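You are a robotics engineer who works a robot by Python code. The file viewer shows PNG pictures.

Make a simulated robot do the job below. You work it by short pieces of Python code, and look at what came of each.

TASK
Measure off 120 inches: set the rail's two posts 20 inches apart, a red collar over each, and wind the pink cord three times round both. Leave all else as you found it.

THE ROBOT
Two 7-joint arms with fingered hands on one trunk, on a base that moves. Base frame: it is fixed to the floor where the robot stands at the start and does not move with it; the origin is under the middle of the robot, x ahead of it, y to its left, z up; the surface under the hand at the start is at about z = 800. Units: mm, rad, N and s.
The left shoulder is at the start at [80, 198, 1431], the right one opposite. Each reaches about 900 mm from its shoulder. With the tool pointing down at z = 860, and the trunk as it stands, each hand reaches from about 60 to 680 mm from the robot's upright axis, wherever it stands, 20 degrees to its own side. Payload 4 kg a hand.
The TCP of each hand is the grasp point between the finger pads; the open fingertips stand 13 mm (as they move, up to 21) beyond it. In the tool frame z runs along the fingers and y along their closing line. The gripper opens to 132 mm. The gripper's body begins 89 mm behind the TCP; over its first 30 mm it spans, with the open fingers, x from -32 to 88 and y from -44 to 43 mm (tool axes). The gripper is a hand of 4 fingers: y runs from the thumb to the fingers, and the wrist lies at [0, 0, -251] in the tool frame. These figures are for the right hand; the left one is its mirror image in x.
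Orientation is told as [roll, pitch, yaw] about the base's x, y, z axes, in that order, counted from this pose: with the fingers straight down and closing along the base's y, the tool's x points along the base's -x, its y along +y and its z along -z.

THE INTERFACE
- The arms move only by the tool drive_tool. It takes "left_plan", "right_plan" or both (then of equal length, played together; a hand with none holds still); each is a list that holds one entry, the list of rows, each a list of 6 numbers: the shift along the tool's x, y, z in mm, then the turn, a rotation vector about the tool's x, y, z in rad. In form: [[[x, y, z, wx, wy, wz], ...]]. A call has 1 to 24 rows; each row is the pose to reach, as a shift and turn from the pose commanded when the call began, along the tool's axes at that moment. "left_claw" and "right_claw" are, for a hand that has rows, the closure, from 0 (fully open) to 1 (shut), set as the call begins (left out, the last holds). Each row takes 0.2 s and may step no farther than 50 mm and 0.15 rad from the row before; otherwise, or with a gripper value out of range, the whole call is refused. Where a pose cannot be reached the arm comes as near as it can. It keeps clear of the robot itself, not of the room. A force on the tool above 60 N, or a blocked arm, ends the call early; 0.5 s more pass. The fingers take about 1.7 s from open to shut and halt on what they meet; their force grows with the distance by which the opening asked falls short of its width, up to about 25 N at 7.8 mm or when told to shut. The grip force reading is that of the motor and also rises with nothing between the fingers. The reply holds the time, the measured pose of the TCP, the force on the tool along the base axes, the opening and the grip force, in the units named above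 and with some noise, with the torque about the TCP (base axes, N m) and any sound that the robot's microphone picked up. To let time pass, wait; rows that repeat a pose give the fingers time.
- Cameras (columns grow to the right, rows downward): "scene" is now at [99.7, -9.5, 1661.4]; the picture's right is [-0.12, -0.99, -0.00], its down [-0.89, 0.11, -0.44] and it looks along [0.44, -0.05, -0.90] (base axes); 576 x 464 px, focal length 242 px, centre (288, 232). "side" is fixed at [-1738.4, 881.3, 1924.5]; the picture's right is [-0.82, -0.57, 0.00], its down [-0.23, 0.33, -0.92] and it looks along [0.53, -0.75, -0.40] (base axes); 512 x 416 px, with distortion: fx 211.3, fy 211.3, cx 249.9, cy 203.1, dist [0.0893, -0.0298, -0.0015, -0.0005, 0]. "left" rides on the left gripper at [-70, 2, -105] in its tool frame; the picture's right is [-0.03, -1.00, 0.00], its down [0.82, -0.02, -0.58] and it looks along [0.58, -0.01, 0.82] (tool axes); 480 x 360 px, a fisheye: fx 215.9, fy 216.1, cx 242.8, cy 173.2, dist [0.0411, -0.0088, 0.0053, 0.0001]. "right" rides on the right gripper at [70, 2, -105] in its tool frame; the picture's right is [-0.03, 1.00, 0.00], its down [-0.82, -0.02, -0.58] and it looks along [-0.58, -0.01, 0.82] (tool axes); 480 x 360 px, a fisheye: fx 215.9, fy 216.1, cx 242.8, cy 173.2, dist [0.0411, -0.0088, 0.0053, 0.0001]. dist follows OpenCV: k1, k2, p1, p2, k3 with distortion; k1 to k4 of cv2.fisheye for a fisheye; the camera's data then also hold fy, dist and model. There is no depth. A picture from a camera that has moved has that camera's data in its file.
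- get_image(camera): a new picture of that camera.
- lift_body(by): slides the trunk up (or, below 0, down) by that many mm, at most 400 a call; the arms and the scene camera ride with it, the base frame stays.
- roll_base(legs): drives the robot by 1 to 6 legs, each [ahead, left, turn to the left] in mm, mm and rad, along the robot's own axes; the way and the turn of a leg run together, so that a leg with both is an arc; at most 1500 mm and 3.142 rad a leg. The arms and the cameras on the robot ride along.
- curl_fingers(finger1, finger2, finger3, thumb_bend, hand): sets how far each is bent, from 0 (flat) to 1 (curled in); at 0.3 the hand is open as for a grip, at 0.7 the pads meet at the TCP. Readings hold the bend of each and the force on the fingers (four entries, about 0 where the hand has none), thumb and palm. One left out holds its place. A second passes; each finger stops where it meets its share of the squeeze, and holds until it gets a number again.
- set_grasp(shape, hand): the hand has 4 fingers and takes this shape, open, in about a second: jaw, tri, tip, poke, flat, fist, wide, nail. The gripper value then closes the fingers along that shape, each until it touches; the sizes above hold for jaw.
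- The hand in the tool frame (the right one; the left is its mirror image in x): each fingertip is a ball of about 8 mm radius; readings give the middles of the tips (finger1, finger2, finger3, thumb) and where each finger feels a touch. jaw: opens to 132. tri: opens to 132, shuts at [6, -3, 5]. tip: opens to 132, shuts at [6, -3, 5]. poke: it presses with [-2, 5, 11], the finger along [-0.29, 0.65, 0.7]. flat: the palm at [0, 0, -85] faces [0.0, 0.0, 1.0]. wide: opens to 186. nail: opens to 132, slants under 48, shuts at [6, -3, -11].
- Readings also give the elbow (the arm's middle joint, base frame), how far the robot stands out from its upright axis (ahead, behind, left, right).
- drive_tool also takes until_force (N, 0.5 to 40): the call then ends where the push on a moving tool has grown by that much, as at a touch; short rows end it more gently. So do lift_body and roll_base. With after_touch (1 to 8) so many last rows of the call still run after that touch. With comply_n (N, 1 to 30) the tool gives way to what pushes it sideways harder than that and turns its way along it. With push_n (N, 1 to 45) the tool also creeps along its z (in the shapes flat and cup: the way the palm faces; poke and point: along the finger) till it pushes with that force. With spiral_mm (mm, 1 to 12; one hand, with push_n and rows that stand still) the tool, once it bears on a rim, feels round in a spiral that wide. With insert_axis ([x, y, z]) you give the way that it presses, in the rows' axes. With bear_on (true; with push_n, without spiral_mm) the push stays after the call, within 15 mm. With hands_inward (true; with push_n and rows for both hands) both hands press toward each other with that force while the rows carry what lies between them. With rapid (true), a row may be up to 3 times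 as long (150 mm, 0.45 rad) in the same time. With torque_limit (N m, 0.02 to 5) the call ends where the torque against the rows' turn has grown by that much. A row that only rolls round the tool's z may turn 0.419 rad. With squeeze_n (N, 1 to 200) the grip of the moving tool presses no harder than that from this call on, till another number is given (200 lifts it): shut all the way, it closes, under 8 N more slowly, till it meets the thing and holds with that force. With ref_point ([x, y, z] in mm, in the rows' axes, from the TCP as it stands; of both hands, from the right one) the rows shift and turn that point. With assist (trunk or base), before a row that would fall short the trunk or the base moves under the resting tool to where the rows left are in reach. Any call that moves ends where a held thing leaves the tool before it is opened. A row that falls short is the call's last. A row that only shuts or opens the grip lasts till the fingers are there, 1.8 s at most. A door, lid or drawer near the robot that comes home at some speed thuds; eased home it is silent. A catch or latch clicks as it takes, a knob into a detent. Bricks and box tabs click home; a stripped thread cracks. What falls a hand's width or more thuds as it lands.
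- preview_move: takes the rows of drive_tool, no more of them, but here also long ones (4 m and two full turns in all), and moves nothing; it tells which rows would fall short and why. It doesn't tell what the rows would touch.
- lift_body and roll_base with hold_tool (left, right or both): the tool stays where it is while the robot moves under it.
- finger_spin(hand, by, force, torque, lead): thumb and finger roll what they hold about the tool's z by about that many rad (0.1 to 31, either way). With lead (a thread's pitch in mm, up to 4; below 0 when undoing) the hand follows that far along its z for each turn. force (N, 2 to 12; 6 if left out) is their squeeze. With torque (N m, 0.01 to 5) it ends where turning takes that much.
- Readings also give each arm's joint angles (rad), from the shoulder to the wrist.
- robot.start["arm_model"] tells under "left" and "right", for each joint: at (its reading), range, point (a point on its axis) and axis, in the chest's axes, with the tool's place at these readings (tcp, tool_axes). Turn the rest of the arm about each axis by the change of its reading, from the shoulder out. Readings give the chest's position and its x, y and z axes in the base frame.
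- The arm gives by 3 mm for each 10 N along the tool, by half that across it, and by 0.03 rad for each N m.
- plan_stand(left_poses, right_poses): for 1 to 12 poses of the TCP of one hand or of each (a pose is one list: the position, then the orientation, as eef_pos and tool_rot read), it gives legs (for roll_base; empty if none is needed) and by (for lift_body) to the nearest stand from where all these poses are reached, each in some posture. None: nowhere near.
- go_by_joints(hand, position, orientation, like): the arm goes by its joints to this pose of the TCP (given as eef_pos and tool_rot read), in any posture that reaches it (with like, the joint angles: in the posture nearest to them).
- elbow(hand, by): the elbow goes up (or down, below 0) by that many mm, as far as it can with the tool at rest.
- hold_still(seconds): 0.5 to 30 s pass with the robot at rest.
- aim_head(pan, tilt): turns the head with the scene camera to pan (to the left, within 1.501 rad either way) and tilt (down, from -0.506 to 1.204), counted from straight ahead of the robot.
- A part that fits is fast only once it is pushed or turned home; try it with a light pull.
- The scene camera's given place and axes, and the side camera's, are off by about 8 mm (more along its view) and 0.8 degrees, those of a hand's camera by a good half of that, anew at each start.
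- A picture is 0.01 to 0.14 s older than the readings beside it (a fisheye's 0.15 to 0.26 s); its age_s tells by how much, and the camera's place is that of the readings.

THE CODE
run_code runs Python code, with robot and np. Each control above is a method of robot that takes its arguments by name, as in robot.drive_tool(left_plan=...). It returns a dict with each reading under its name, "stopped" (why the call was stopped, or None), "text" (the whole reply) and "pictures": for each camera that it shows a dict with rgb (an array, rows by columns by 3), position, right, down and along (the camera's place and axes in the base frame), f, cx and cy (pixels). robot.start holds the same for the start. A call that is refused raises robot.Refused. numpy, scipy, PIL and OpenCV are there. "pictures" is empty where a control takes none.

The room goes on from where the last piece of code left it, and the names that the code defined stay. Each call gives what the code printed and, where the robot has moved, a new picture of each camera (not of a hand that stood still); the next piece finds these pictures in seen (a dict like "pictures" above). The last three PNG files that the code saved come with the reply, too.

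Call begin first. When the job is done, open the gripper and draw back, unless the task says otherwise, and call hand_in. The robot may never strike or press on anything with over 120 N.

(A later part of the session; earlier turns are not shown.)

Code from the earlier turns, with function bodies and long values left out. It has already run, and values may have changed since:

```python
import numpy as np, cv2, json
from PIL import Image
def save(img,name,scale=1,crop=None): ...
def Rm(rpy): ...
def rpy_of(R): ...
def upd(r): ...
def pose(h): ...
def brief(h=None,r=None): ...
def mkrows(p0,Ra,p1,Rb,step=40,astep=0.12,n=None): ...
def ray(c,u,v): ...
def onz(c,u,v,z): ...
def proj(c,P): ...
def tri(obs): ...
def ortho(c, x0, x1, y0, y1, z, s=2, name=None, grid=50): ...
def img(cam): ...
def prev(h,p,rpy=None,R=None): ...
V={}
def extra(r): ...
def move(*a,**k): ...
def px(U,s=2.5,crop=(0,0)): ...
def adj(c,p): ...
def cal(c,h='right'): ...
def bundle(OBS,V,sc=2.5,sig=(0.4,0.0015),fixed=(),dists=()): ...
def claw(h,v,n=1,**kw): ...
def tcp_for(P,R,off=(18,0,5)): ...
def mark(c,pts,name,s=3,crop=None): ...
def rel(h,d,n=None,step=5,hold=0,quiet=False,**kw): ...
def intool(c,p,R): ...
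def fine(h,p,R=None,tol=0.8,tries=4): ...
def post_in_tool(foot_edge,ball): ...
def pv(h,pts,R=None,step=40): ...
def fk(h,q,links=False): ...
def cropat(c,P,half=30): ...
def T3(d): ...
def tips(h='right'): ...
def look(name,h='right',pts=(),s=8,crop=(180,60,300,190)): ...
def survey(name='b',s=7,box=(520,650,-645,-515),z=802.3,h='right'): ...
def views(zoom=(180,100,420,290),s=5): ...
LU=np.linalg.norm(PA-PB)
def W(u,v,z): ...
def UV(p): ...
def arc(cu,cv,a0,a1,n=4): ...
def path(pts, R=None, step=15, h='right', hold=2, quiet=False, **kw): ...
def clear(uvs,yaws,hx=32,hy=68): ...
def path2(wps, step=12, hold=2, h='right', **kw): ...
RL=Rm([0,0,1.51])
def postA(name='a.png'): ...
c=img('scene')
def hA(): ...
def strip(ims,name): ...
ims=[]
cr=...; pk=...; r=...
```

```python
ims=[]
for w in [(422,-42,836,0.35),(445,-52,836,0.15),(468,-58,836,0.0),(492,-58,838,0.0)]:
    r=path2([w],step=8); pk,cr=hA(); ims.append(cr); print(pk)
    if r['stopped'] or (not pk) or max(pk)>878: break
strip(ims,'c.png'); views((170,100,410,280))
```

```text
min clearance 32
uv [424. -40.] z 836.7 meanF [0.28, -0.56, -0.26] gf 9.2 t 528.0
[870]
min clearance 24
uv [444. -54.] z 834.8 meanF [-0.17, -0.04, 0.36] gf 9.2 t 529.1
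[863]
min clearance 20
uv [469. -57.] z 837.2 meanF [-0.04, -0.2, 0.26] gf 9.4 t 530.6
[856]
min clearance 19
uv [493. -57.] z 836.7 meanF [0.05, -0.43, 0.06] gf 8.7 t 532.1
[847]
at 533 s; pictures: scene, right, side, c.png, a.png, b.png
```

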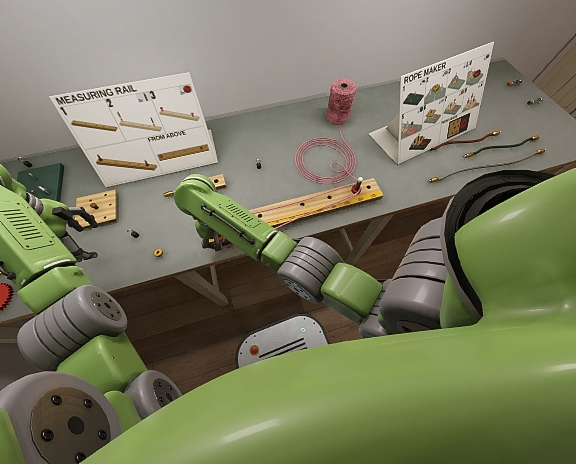

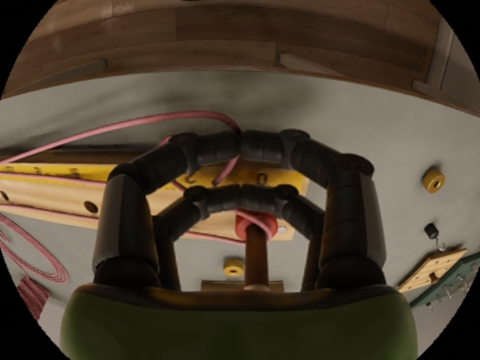

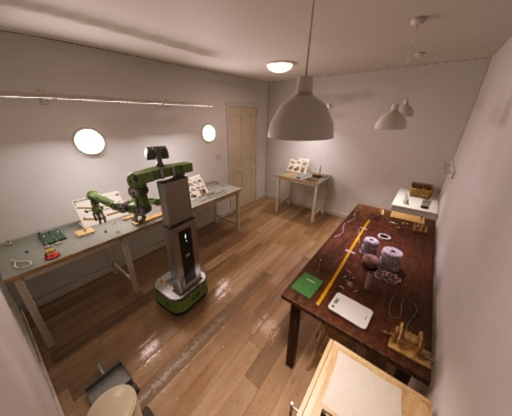

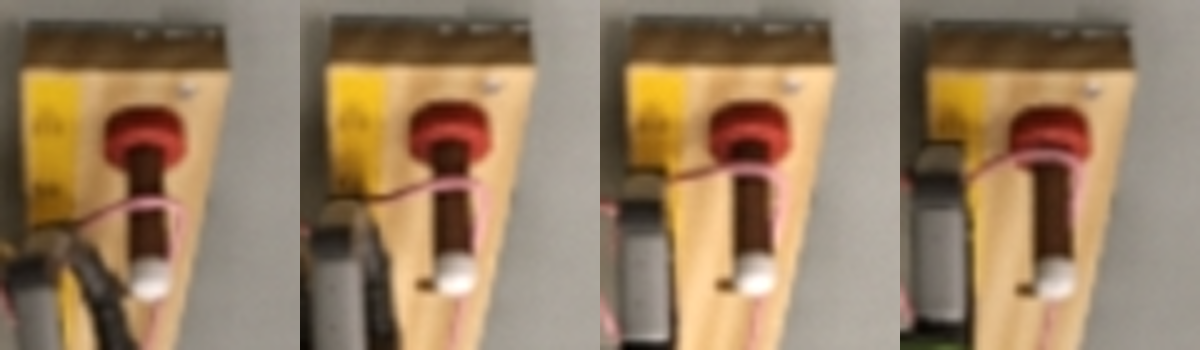

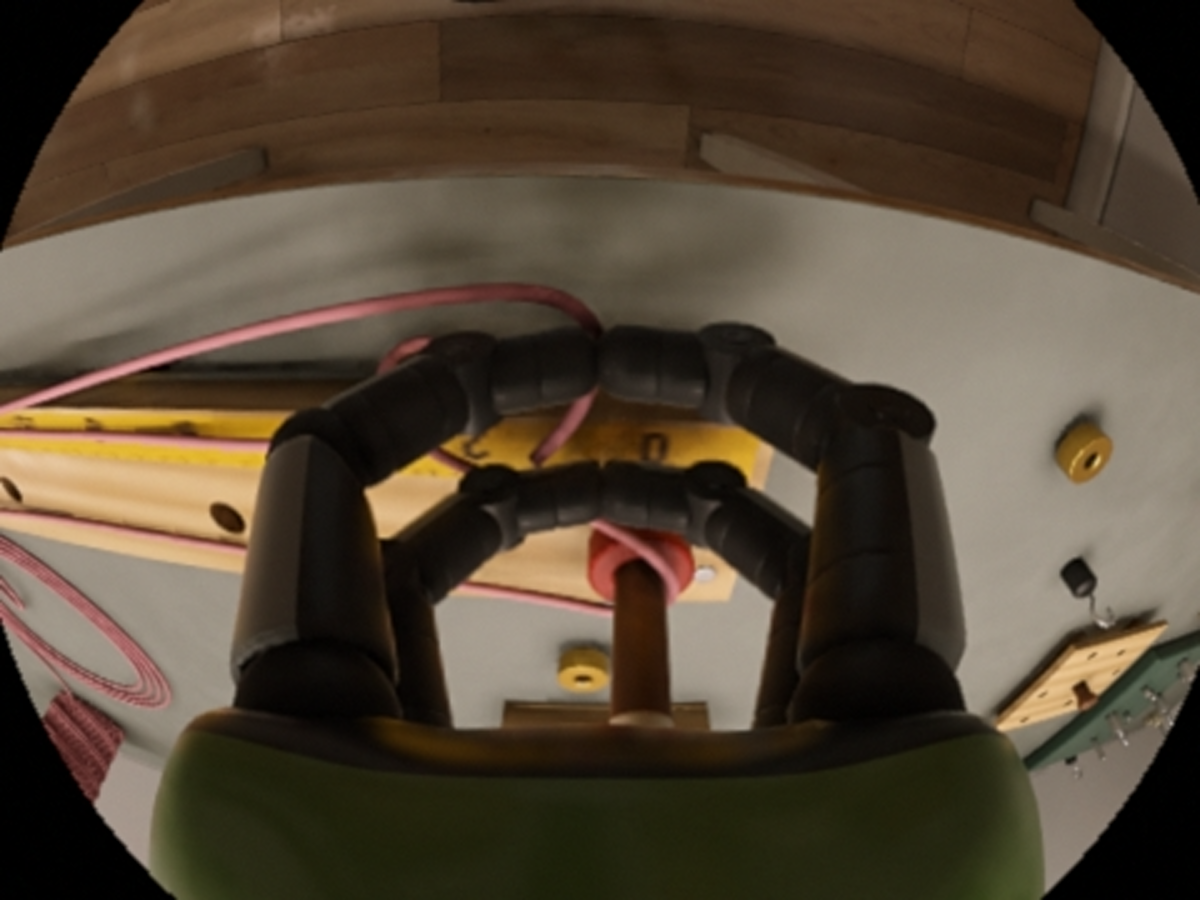

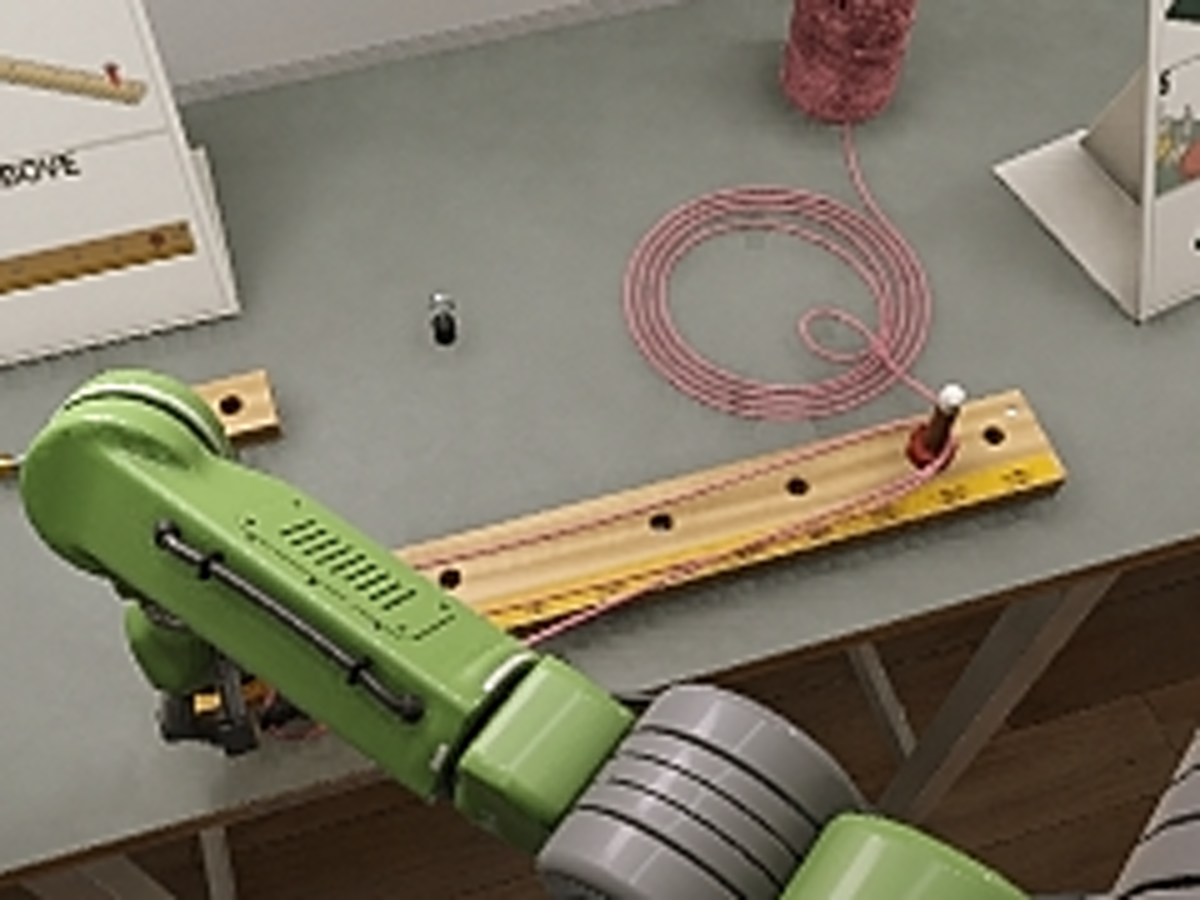

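```python
ims=[]
for w in [(520,-60,852,0.0),(555,-60,858,0.1),(588,-45,858,0.15),(592,0,856,0.1)]:
    r=path2([w],step=9); pk,cr=hA(); ims.append(cr); print(pk)
    if r['stopped'] or (pk and max(pk)>882): break
strip(ims,'c.png'); views((170,100,410,280))
```

```text
min clearance 18
uv [520. -60.] z 853.3 meanF [-0.03, -0.54, -0.05] gf 8.8 t 534.7
[856]
min clearance 12
uv [554. -60.] z 856.6 meanF [0.31, 0.36, -0.62] gf 9.0 t 536.3
[858]
min clearance 2
Traceback (most recent call last):
  File "code99", line 3, in <module>
    r=path2([w],step=9); pk,cr=hA(); ims.append(cr); print(pk)
  File "code90", line 17, in path2
    assert min(cl)>=3
           ^^^^^^^^^^
AssertionError
at 536 s; pictures: scene, right, side
```

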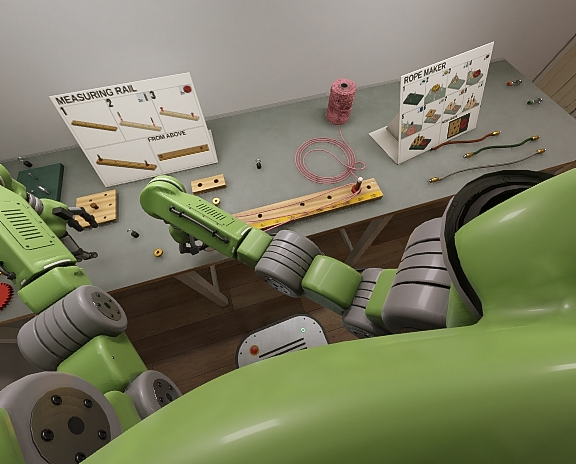

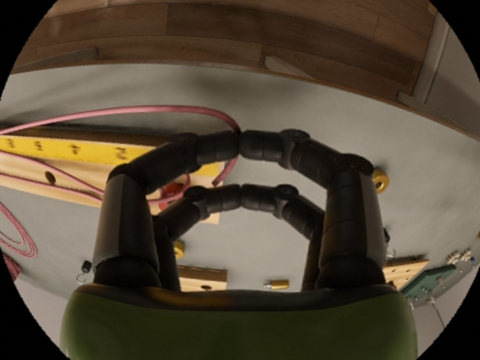

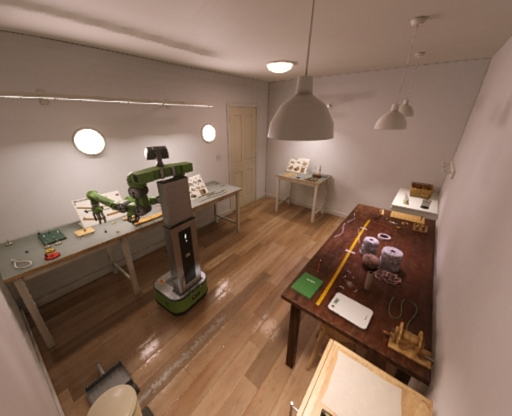

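```python
postA('c.png'); views((170,100,410,280))
print(pv('right',[W(596,-55,858),W(596,0,856),W(596,40,856),W(560,62,850)],Rm([0,0,0])))
```

```text
every row is in reach
True
at 537 s; pictures: scene, side, c.png, a.png, b.png
```

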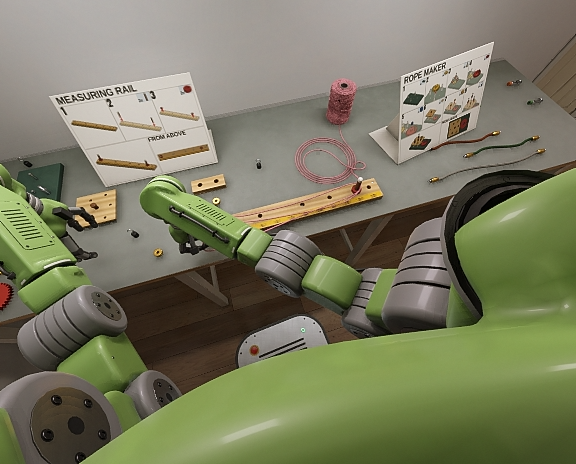

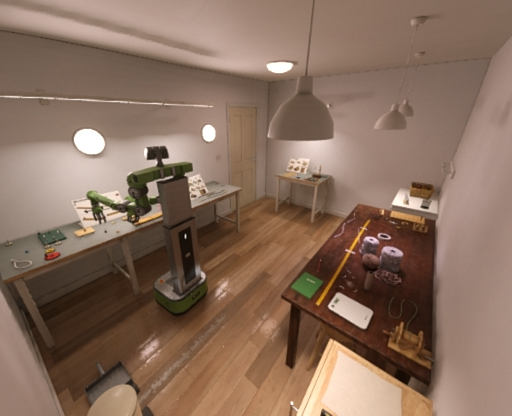

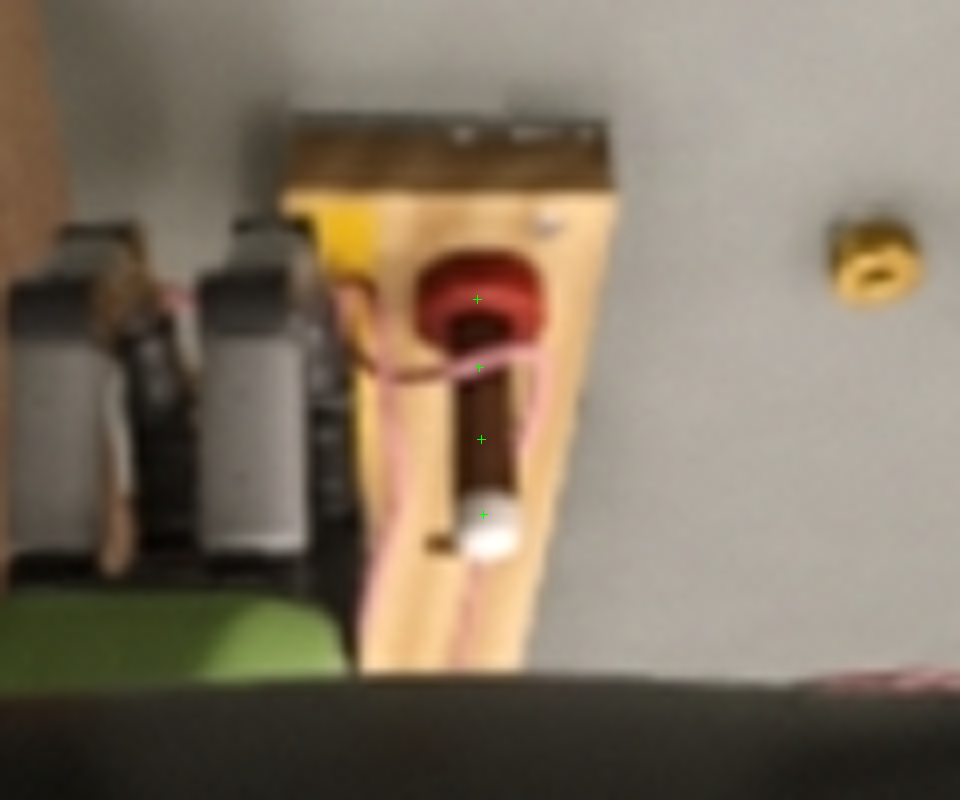

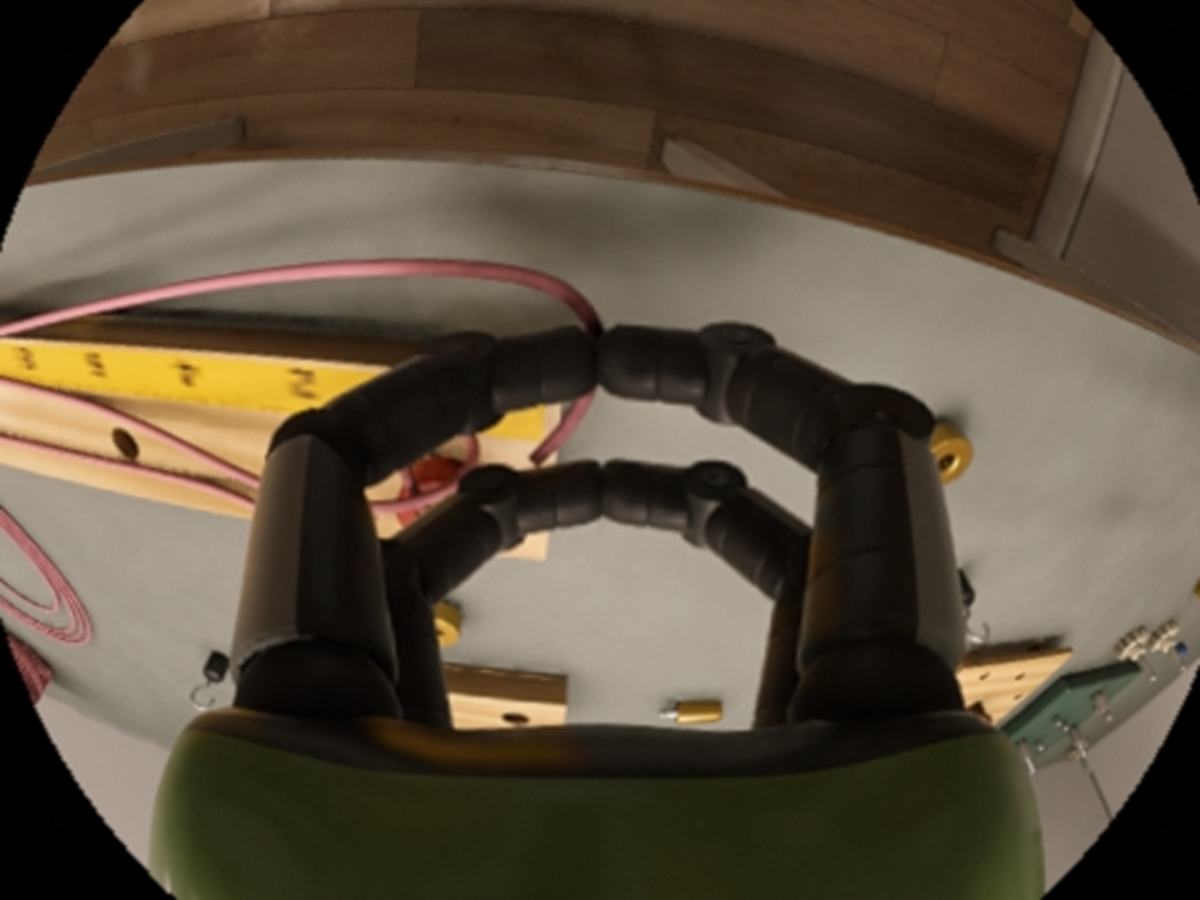

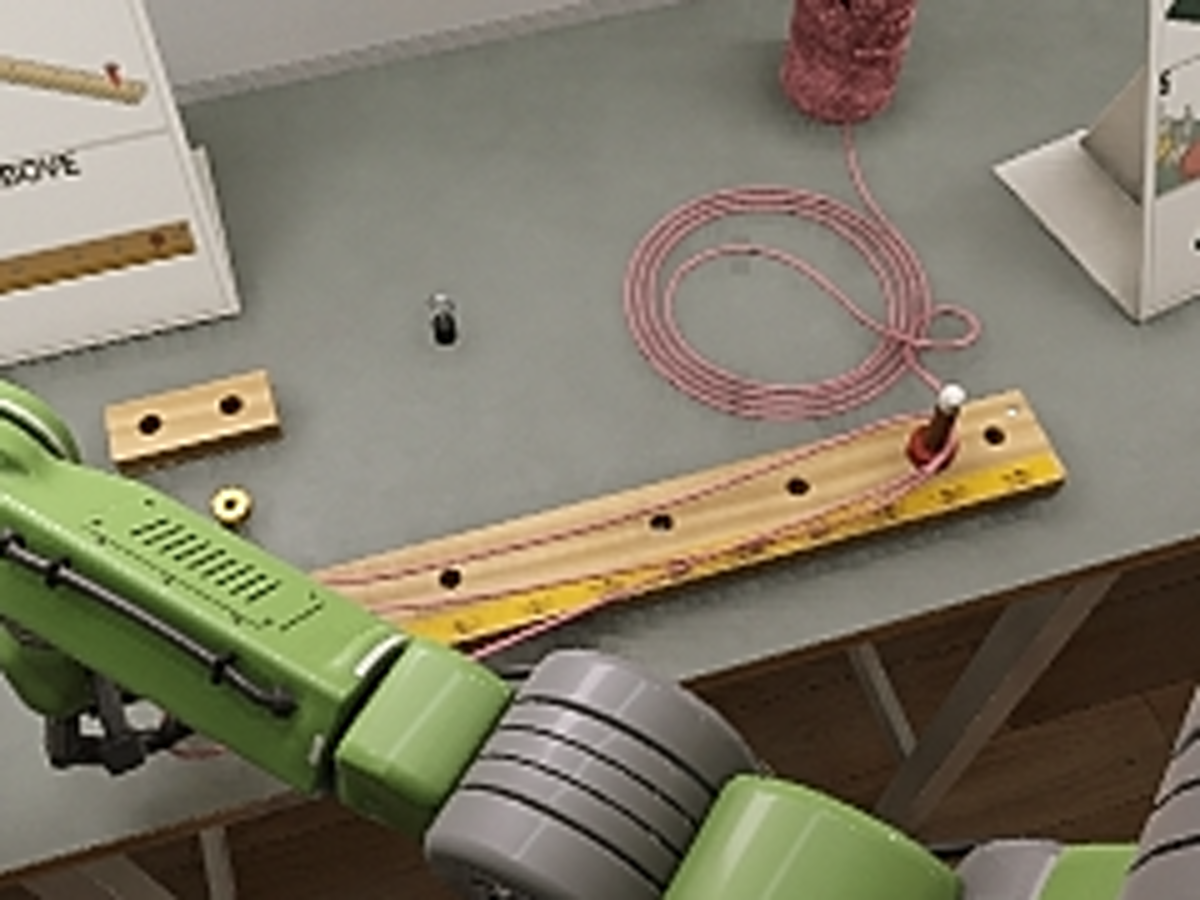

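```python
ims=[]
for w in [(596,-58,862,0.0),(596,-15,864,0.0),(596,25,864,0.0)]:
    r=path2([w],step=9); pk,cr=hA(); ims.append(cr); print(pk)
    c=img('right'); ims.append(cv2.resize(np.asarray(c['rgb']).astype(np.uint8)[30:205,40:190],None,fx=2,fy=2))
    if r['stopped'] or (pk and max(pk)>884): break
strip(ims,'c.png'); views((170,100,410,280))
```

```text
min clearance 11
uv [596. -60.] z 863.7 meanF [0.07, -0.4, -0.14] gf 9.0 t 538.5
[842, 851]
min clearance 14
uv [596. -13.] z 864.1 meanF [0.15, 0.24, -0.09] gf 8.8 t 540.4
[867]
min clearance 11
uv [596.  24.] z 863.0 meanF [0.08, -0.14, -0.12] gf 8.7 t 542.4
[866]
at 542 s; pictures: scene, right, side, c.png, a.png, b.png
```

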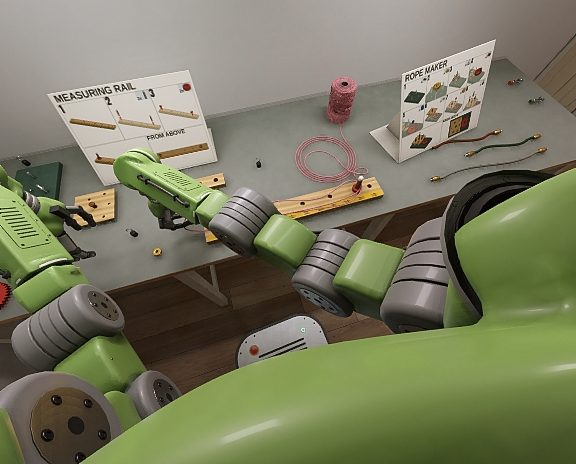

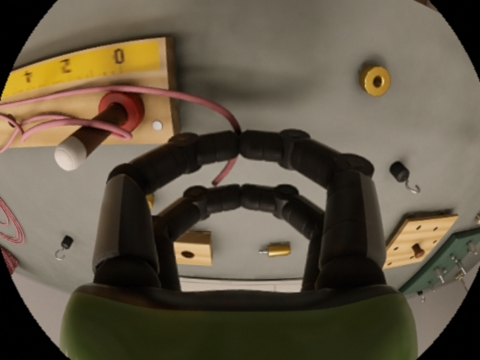

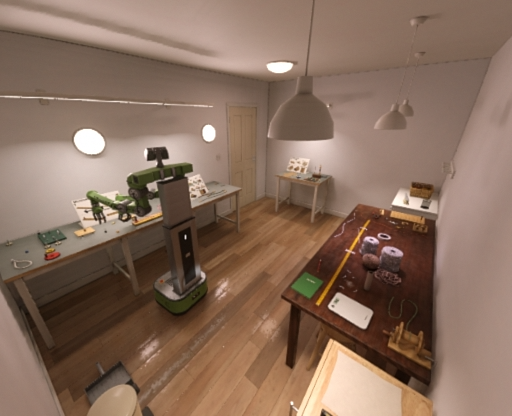

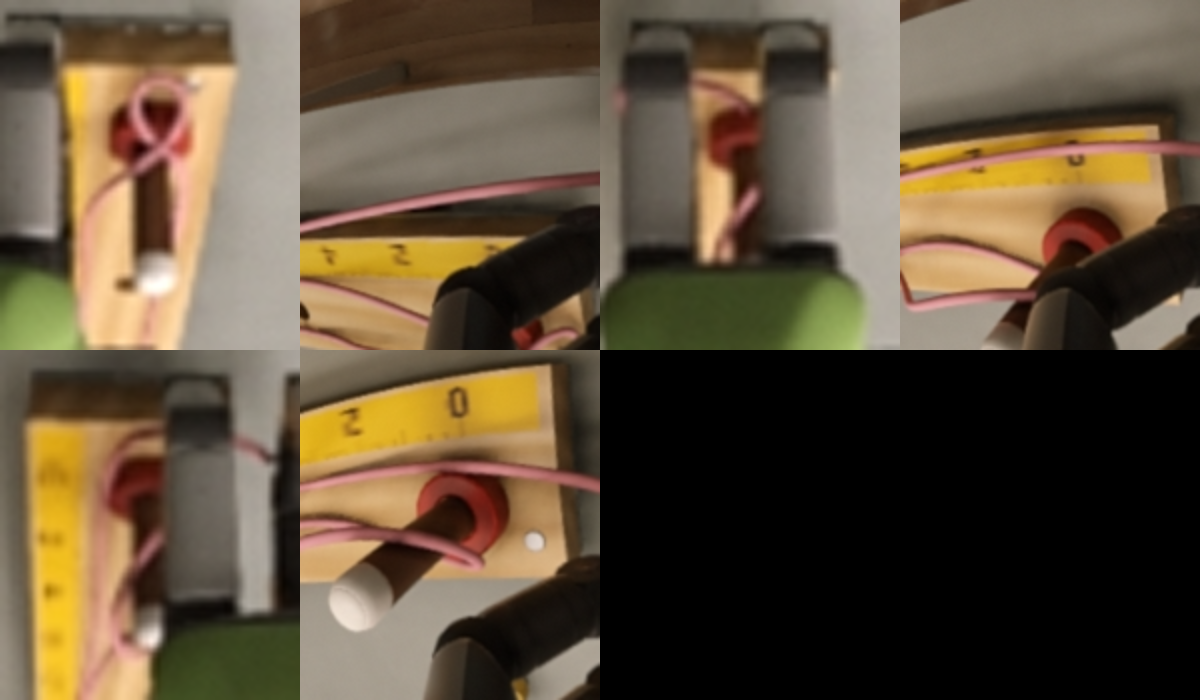

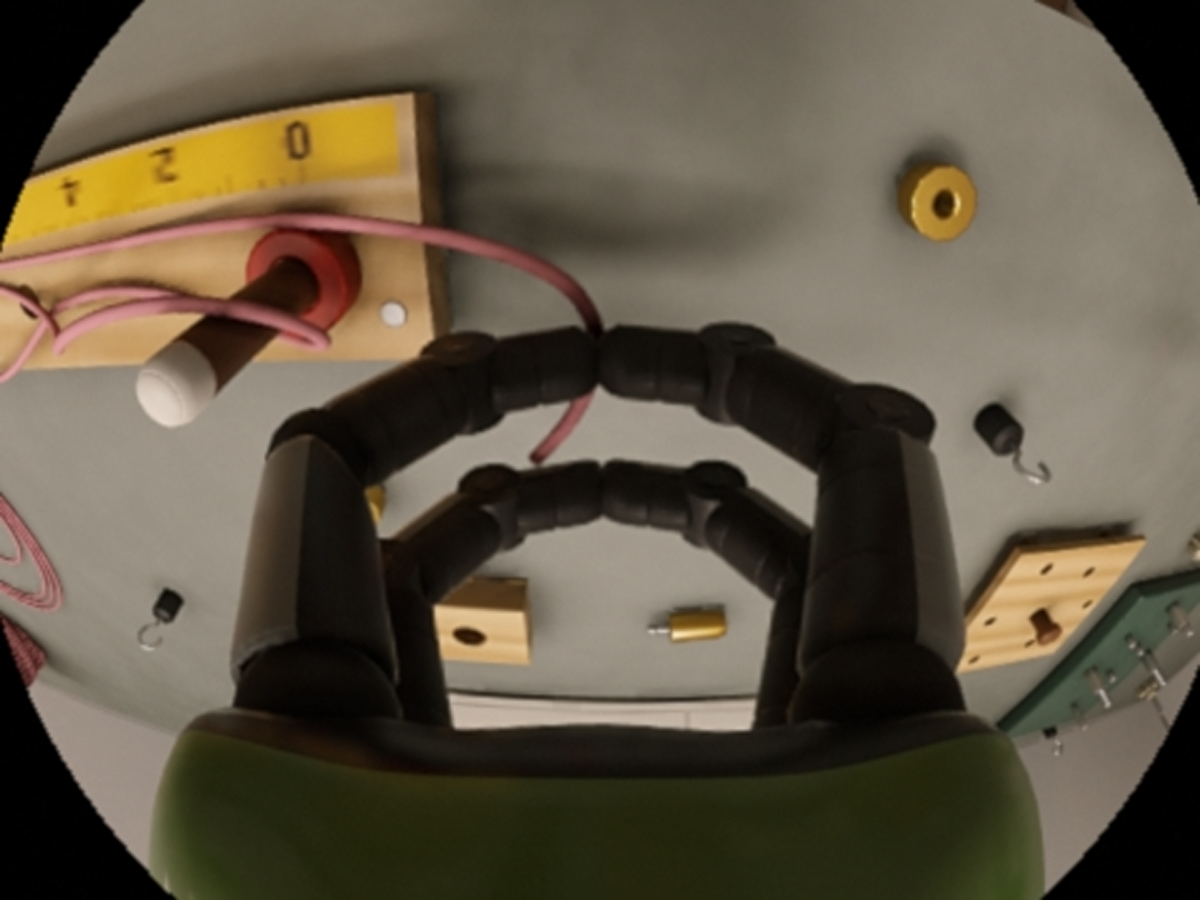

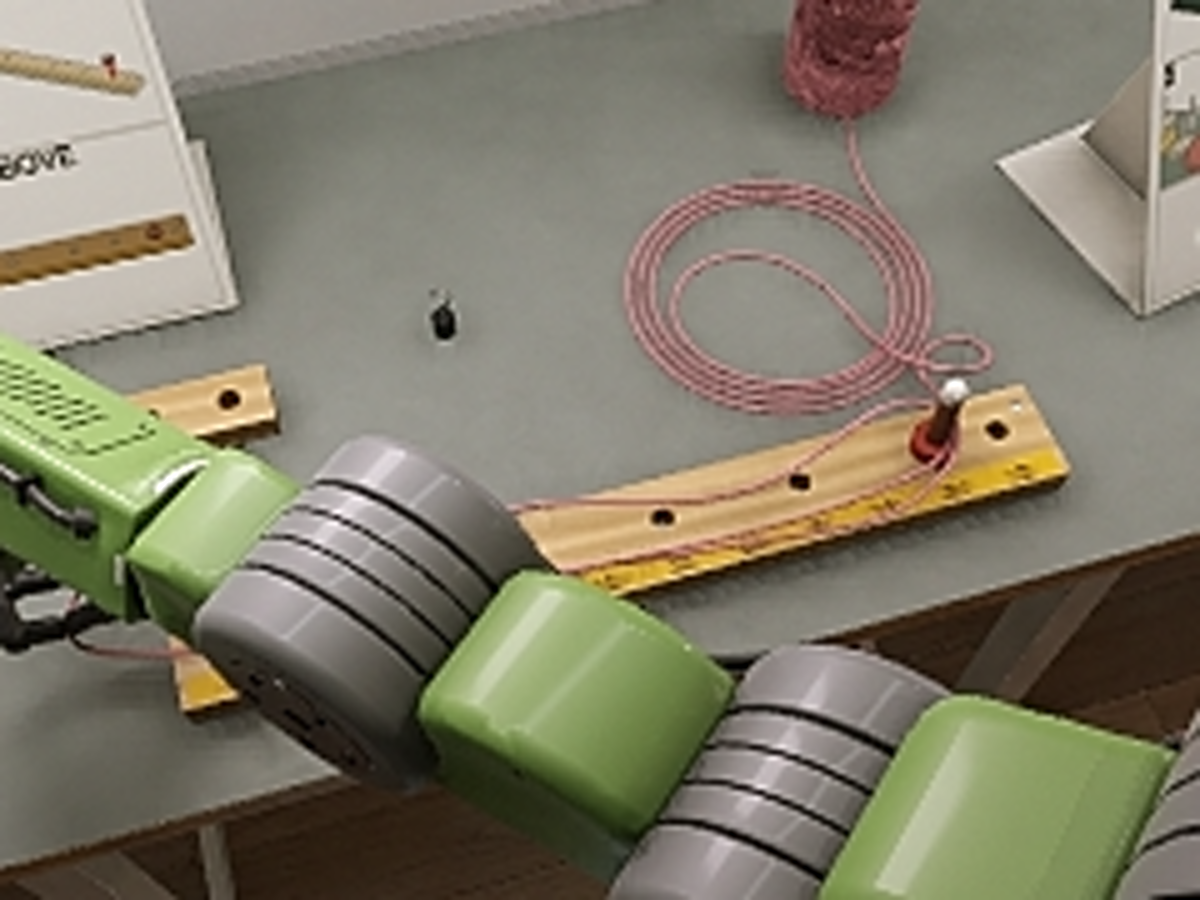

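```python
c=img('right'); V['r']=c; mark(cal(c,'right'),[W(LU,-8,z) for z in (838,858,878,898)],'a.png',7,(0,70,170,190))
postA('b.png')
```

```text
at 542 s; pictures: a.png, b.png
```

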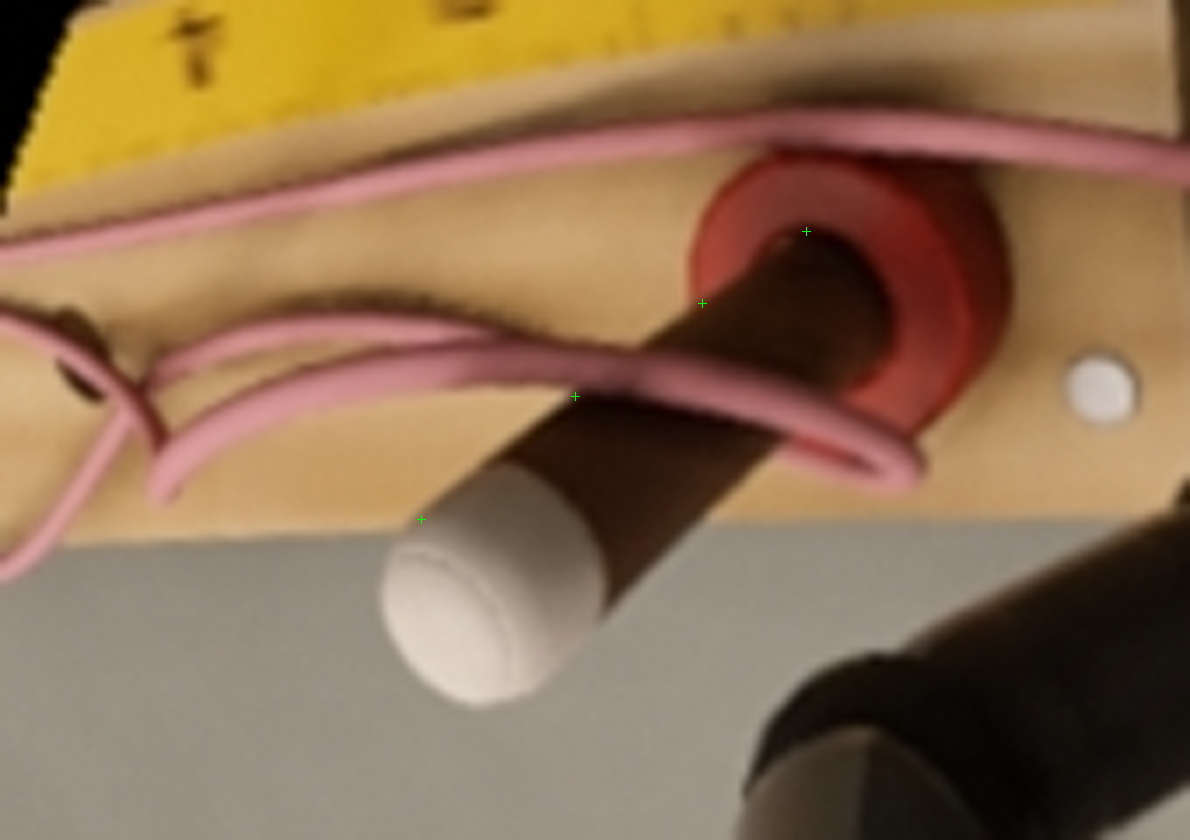

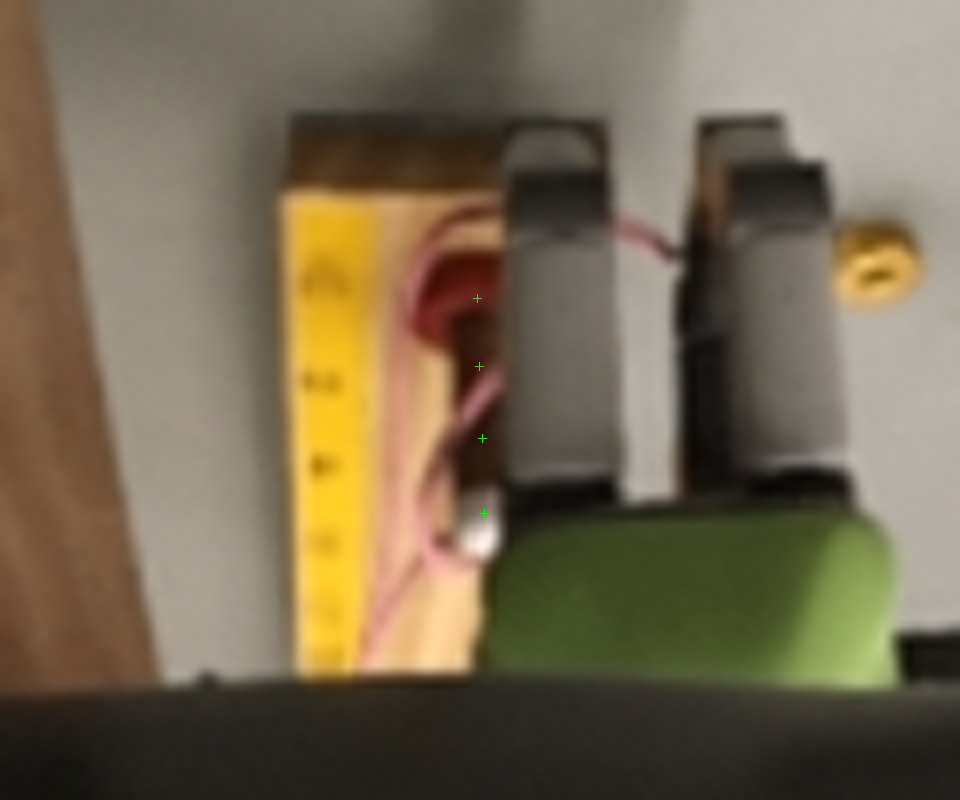

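```python
ims=[]
for w in [(594,52,858,0.0),(550,72,852,-0.05),(490,72,848,-0.1),(440,65,848,-0.3)]:
    r=path2([w],step=9); pk,cr=hA(); ims.append(cr); print(pk)
    c=img('right'); q=proj(cal(c,'right'),np.array([W(LU-15,0,865)]))[0].round().astype(int)
    pad=np.pad(np.asarray(c['rgb']).astype(np.uint8),((100,100),(100,100),(0,0)))
    q=np.clip(q,0,[479,359])
    ims.append(cv2.resize(pad[q[1]+100-88:q[1]+100+87,q[0]+100-75:q[0]+100+75],None,fx=2,fy=2))
    if r['stopped'] or (pk and max(pk)>880): break
strip(ims,'c.png'); views((170,100,410,280))
```

```text
min clearance 11
uv [594.  50.] z 857.4 meanF [-0.15, 0.1, 0.25] gf 9.0 t 544.4
[867]
min clearance 20
uv [549.  74.] z 852.4 meanF [0.0, -0.3, 0.03] gf 8.7 t 546.1
[865]
min clearance 33
uv [491.  72.] z 849.0 meanF [-0.11, -0.18, 0.36] gf 8.6 t 548.2
[865]
min clearance 32
uv [439.  65.] z 846.2 meanF [-0.34, 0.22, -0.08] gf 9.3 t 550.1
[849, 867]
at 550 s; pictures: scene, right, side, c.png, a.png, b.png
```

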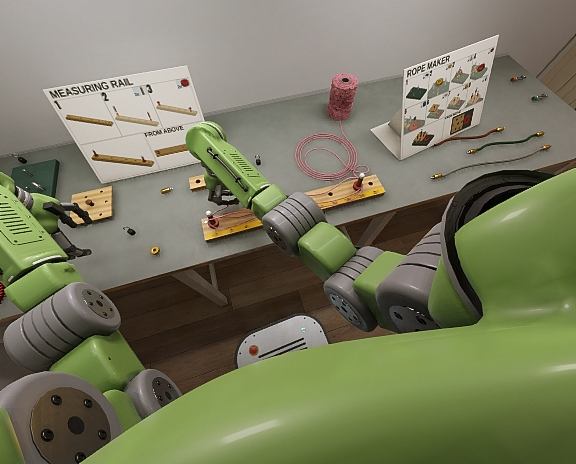

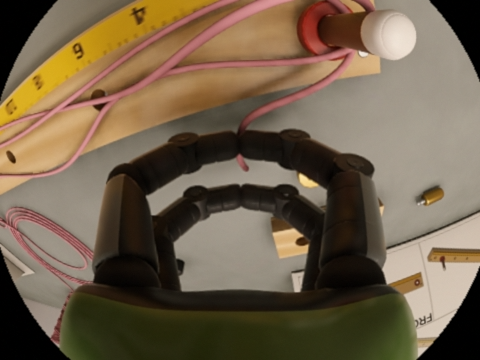

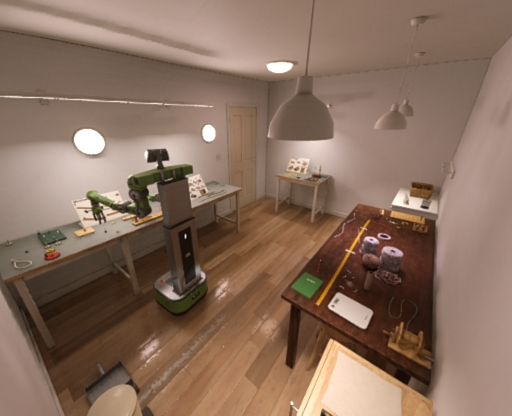

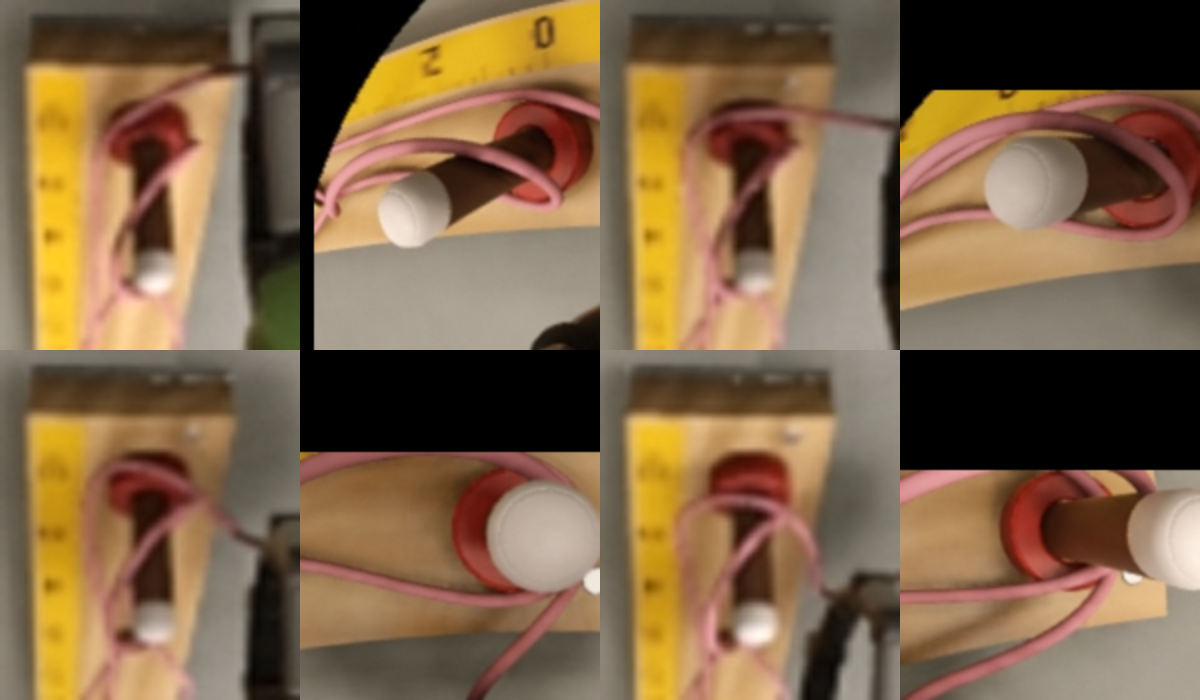

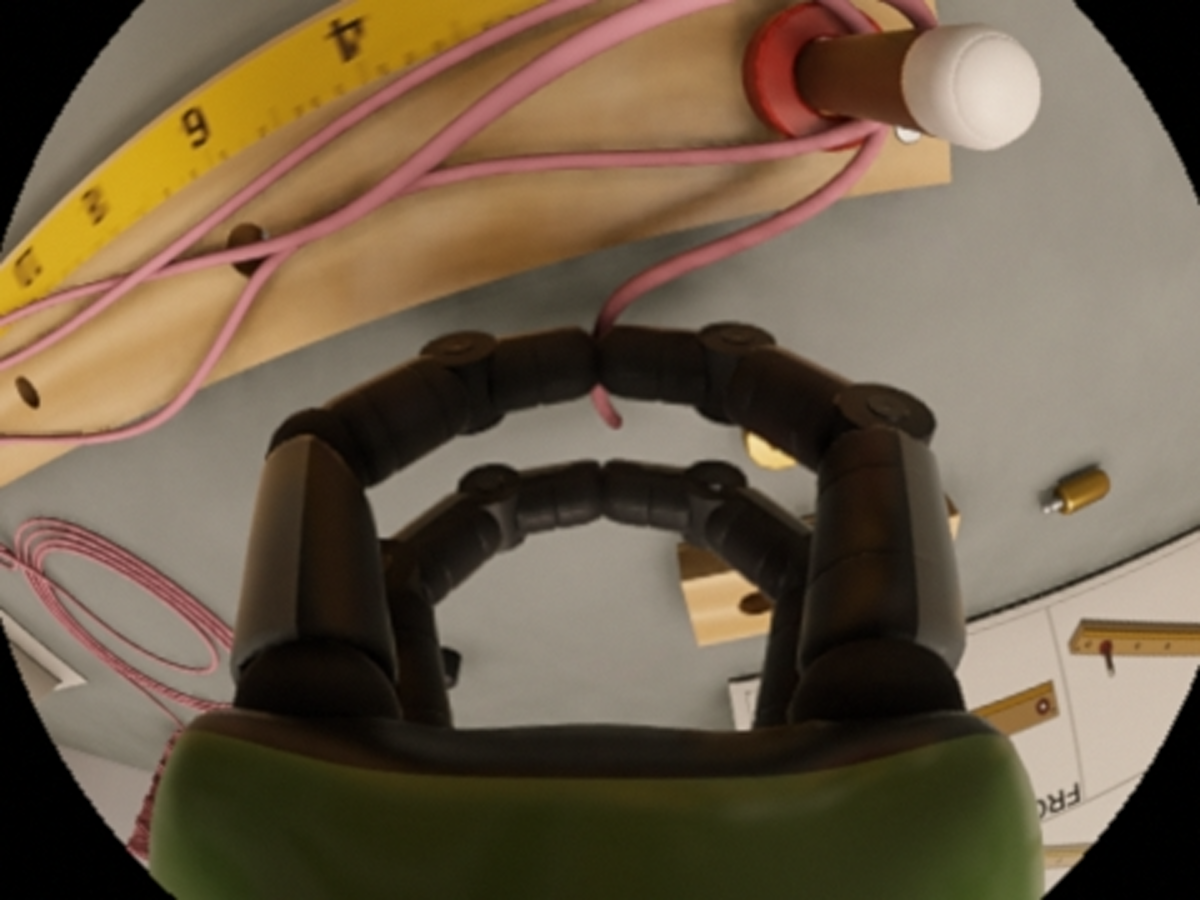

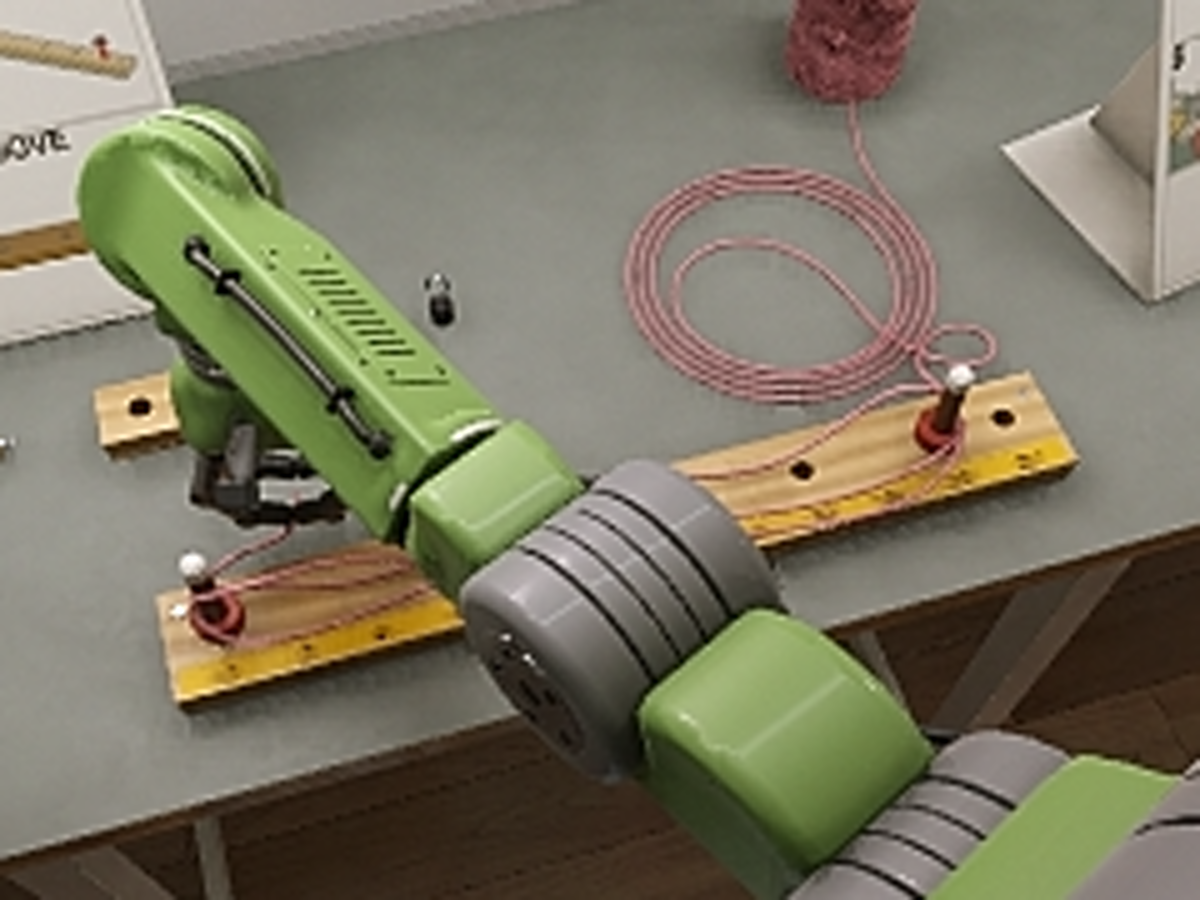

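```python
ims=[]
for w in [(405,62,846,-0.5),(370,60,846,-0.7),(335,62,846,-0.7),(300,65,846,-0.7)]:
    r=path2([w],step=9); pk,cr=hA(); ims.append(cr); print(pk)
    if r['stopped'] or (not pk) or max(pk)>879: break
strip(ims,'c.png'); views((170,100,410,280))
```

```text
min clearance 43
uv [406.  63.] z 846.6 meanF [-0.18, -0.04, -0.04] gf 8.4 t 551.8
[849, 873]
min clearance 67
uv [371.  57.] z 843.8 meanF [0.26, 0.13, -0.12] gf 9.5 t 553.1
[849, 884]
at 553 s; pictures: scene, right, side, c.png, a.png, b.png
```

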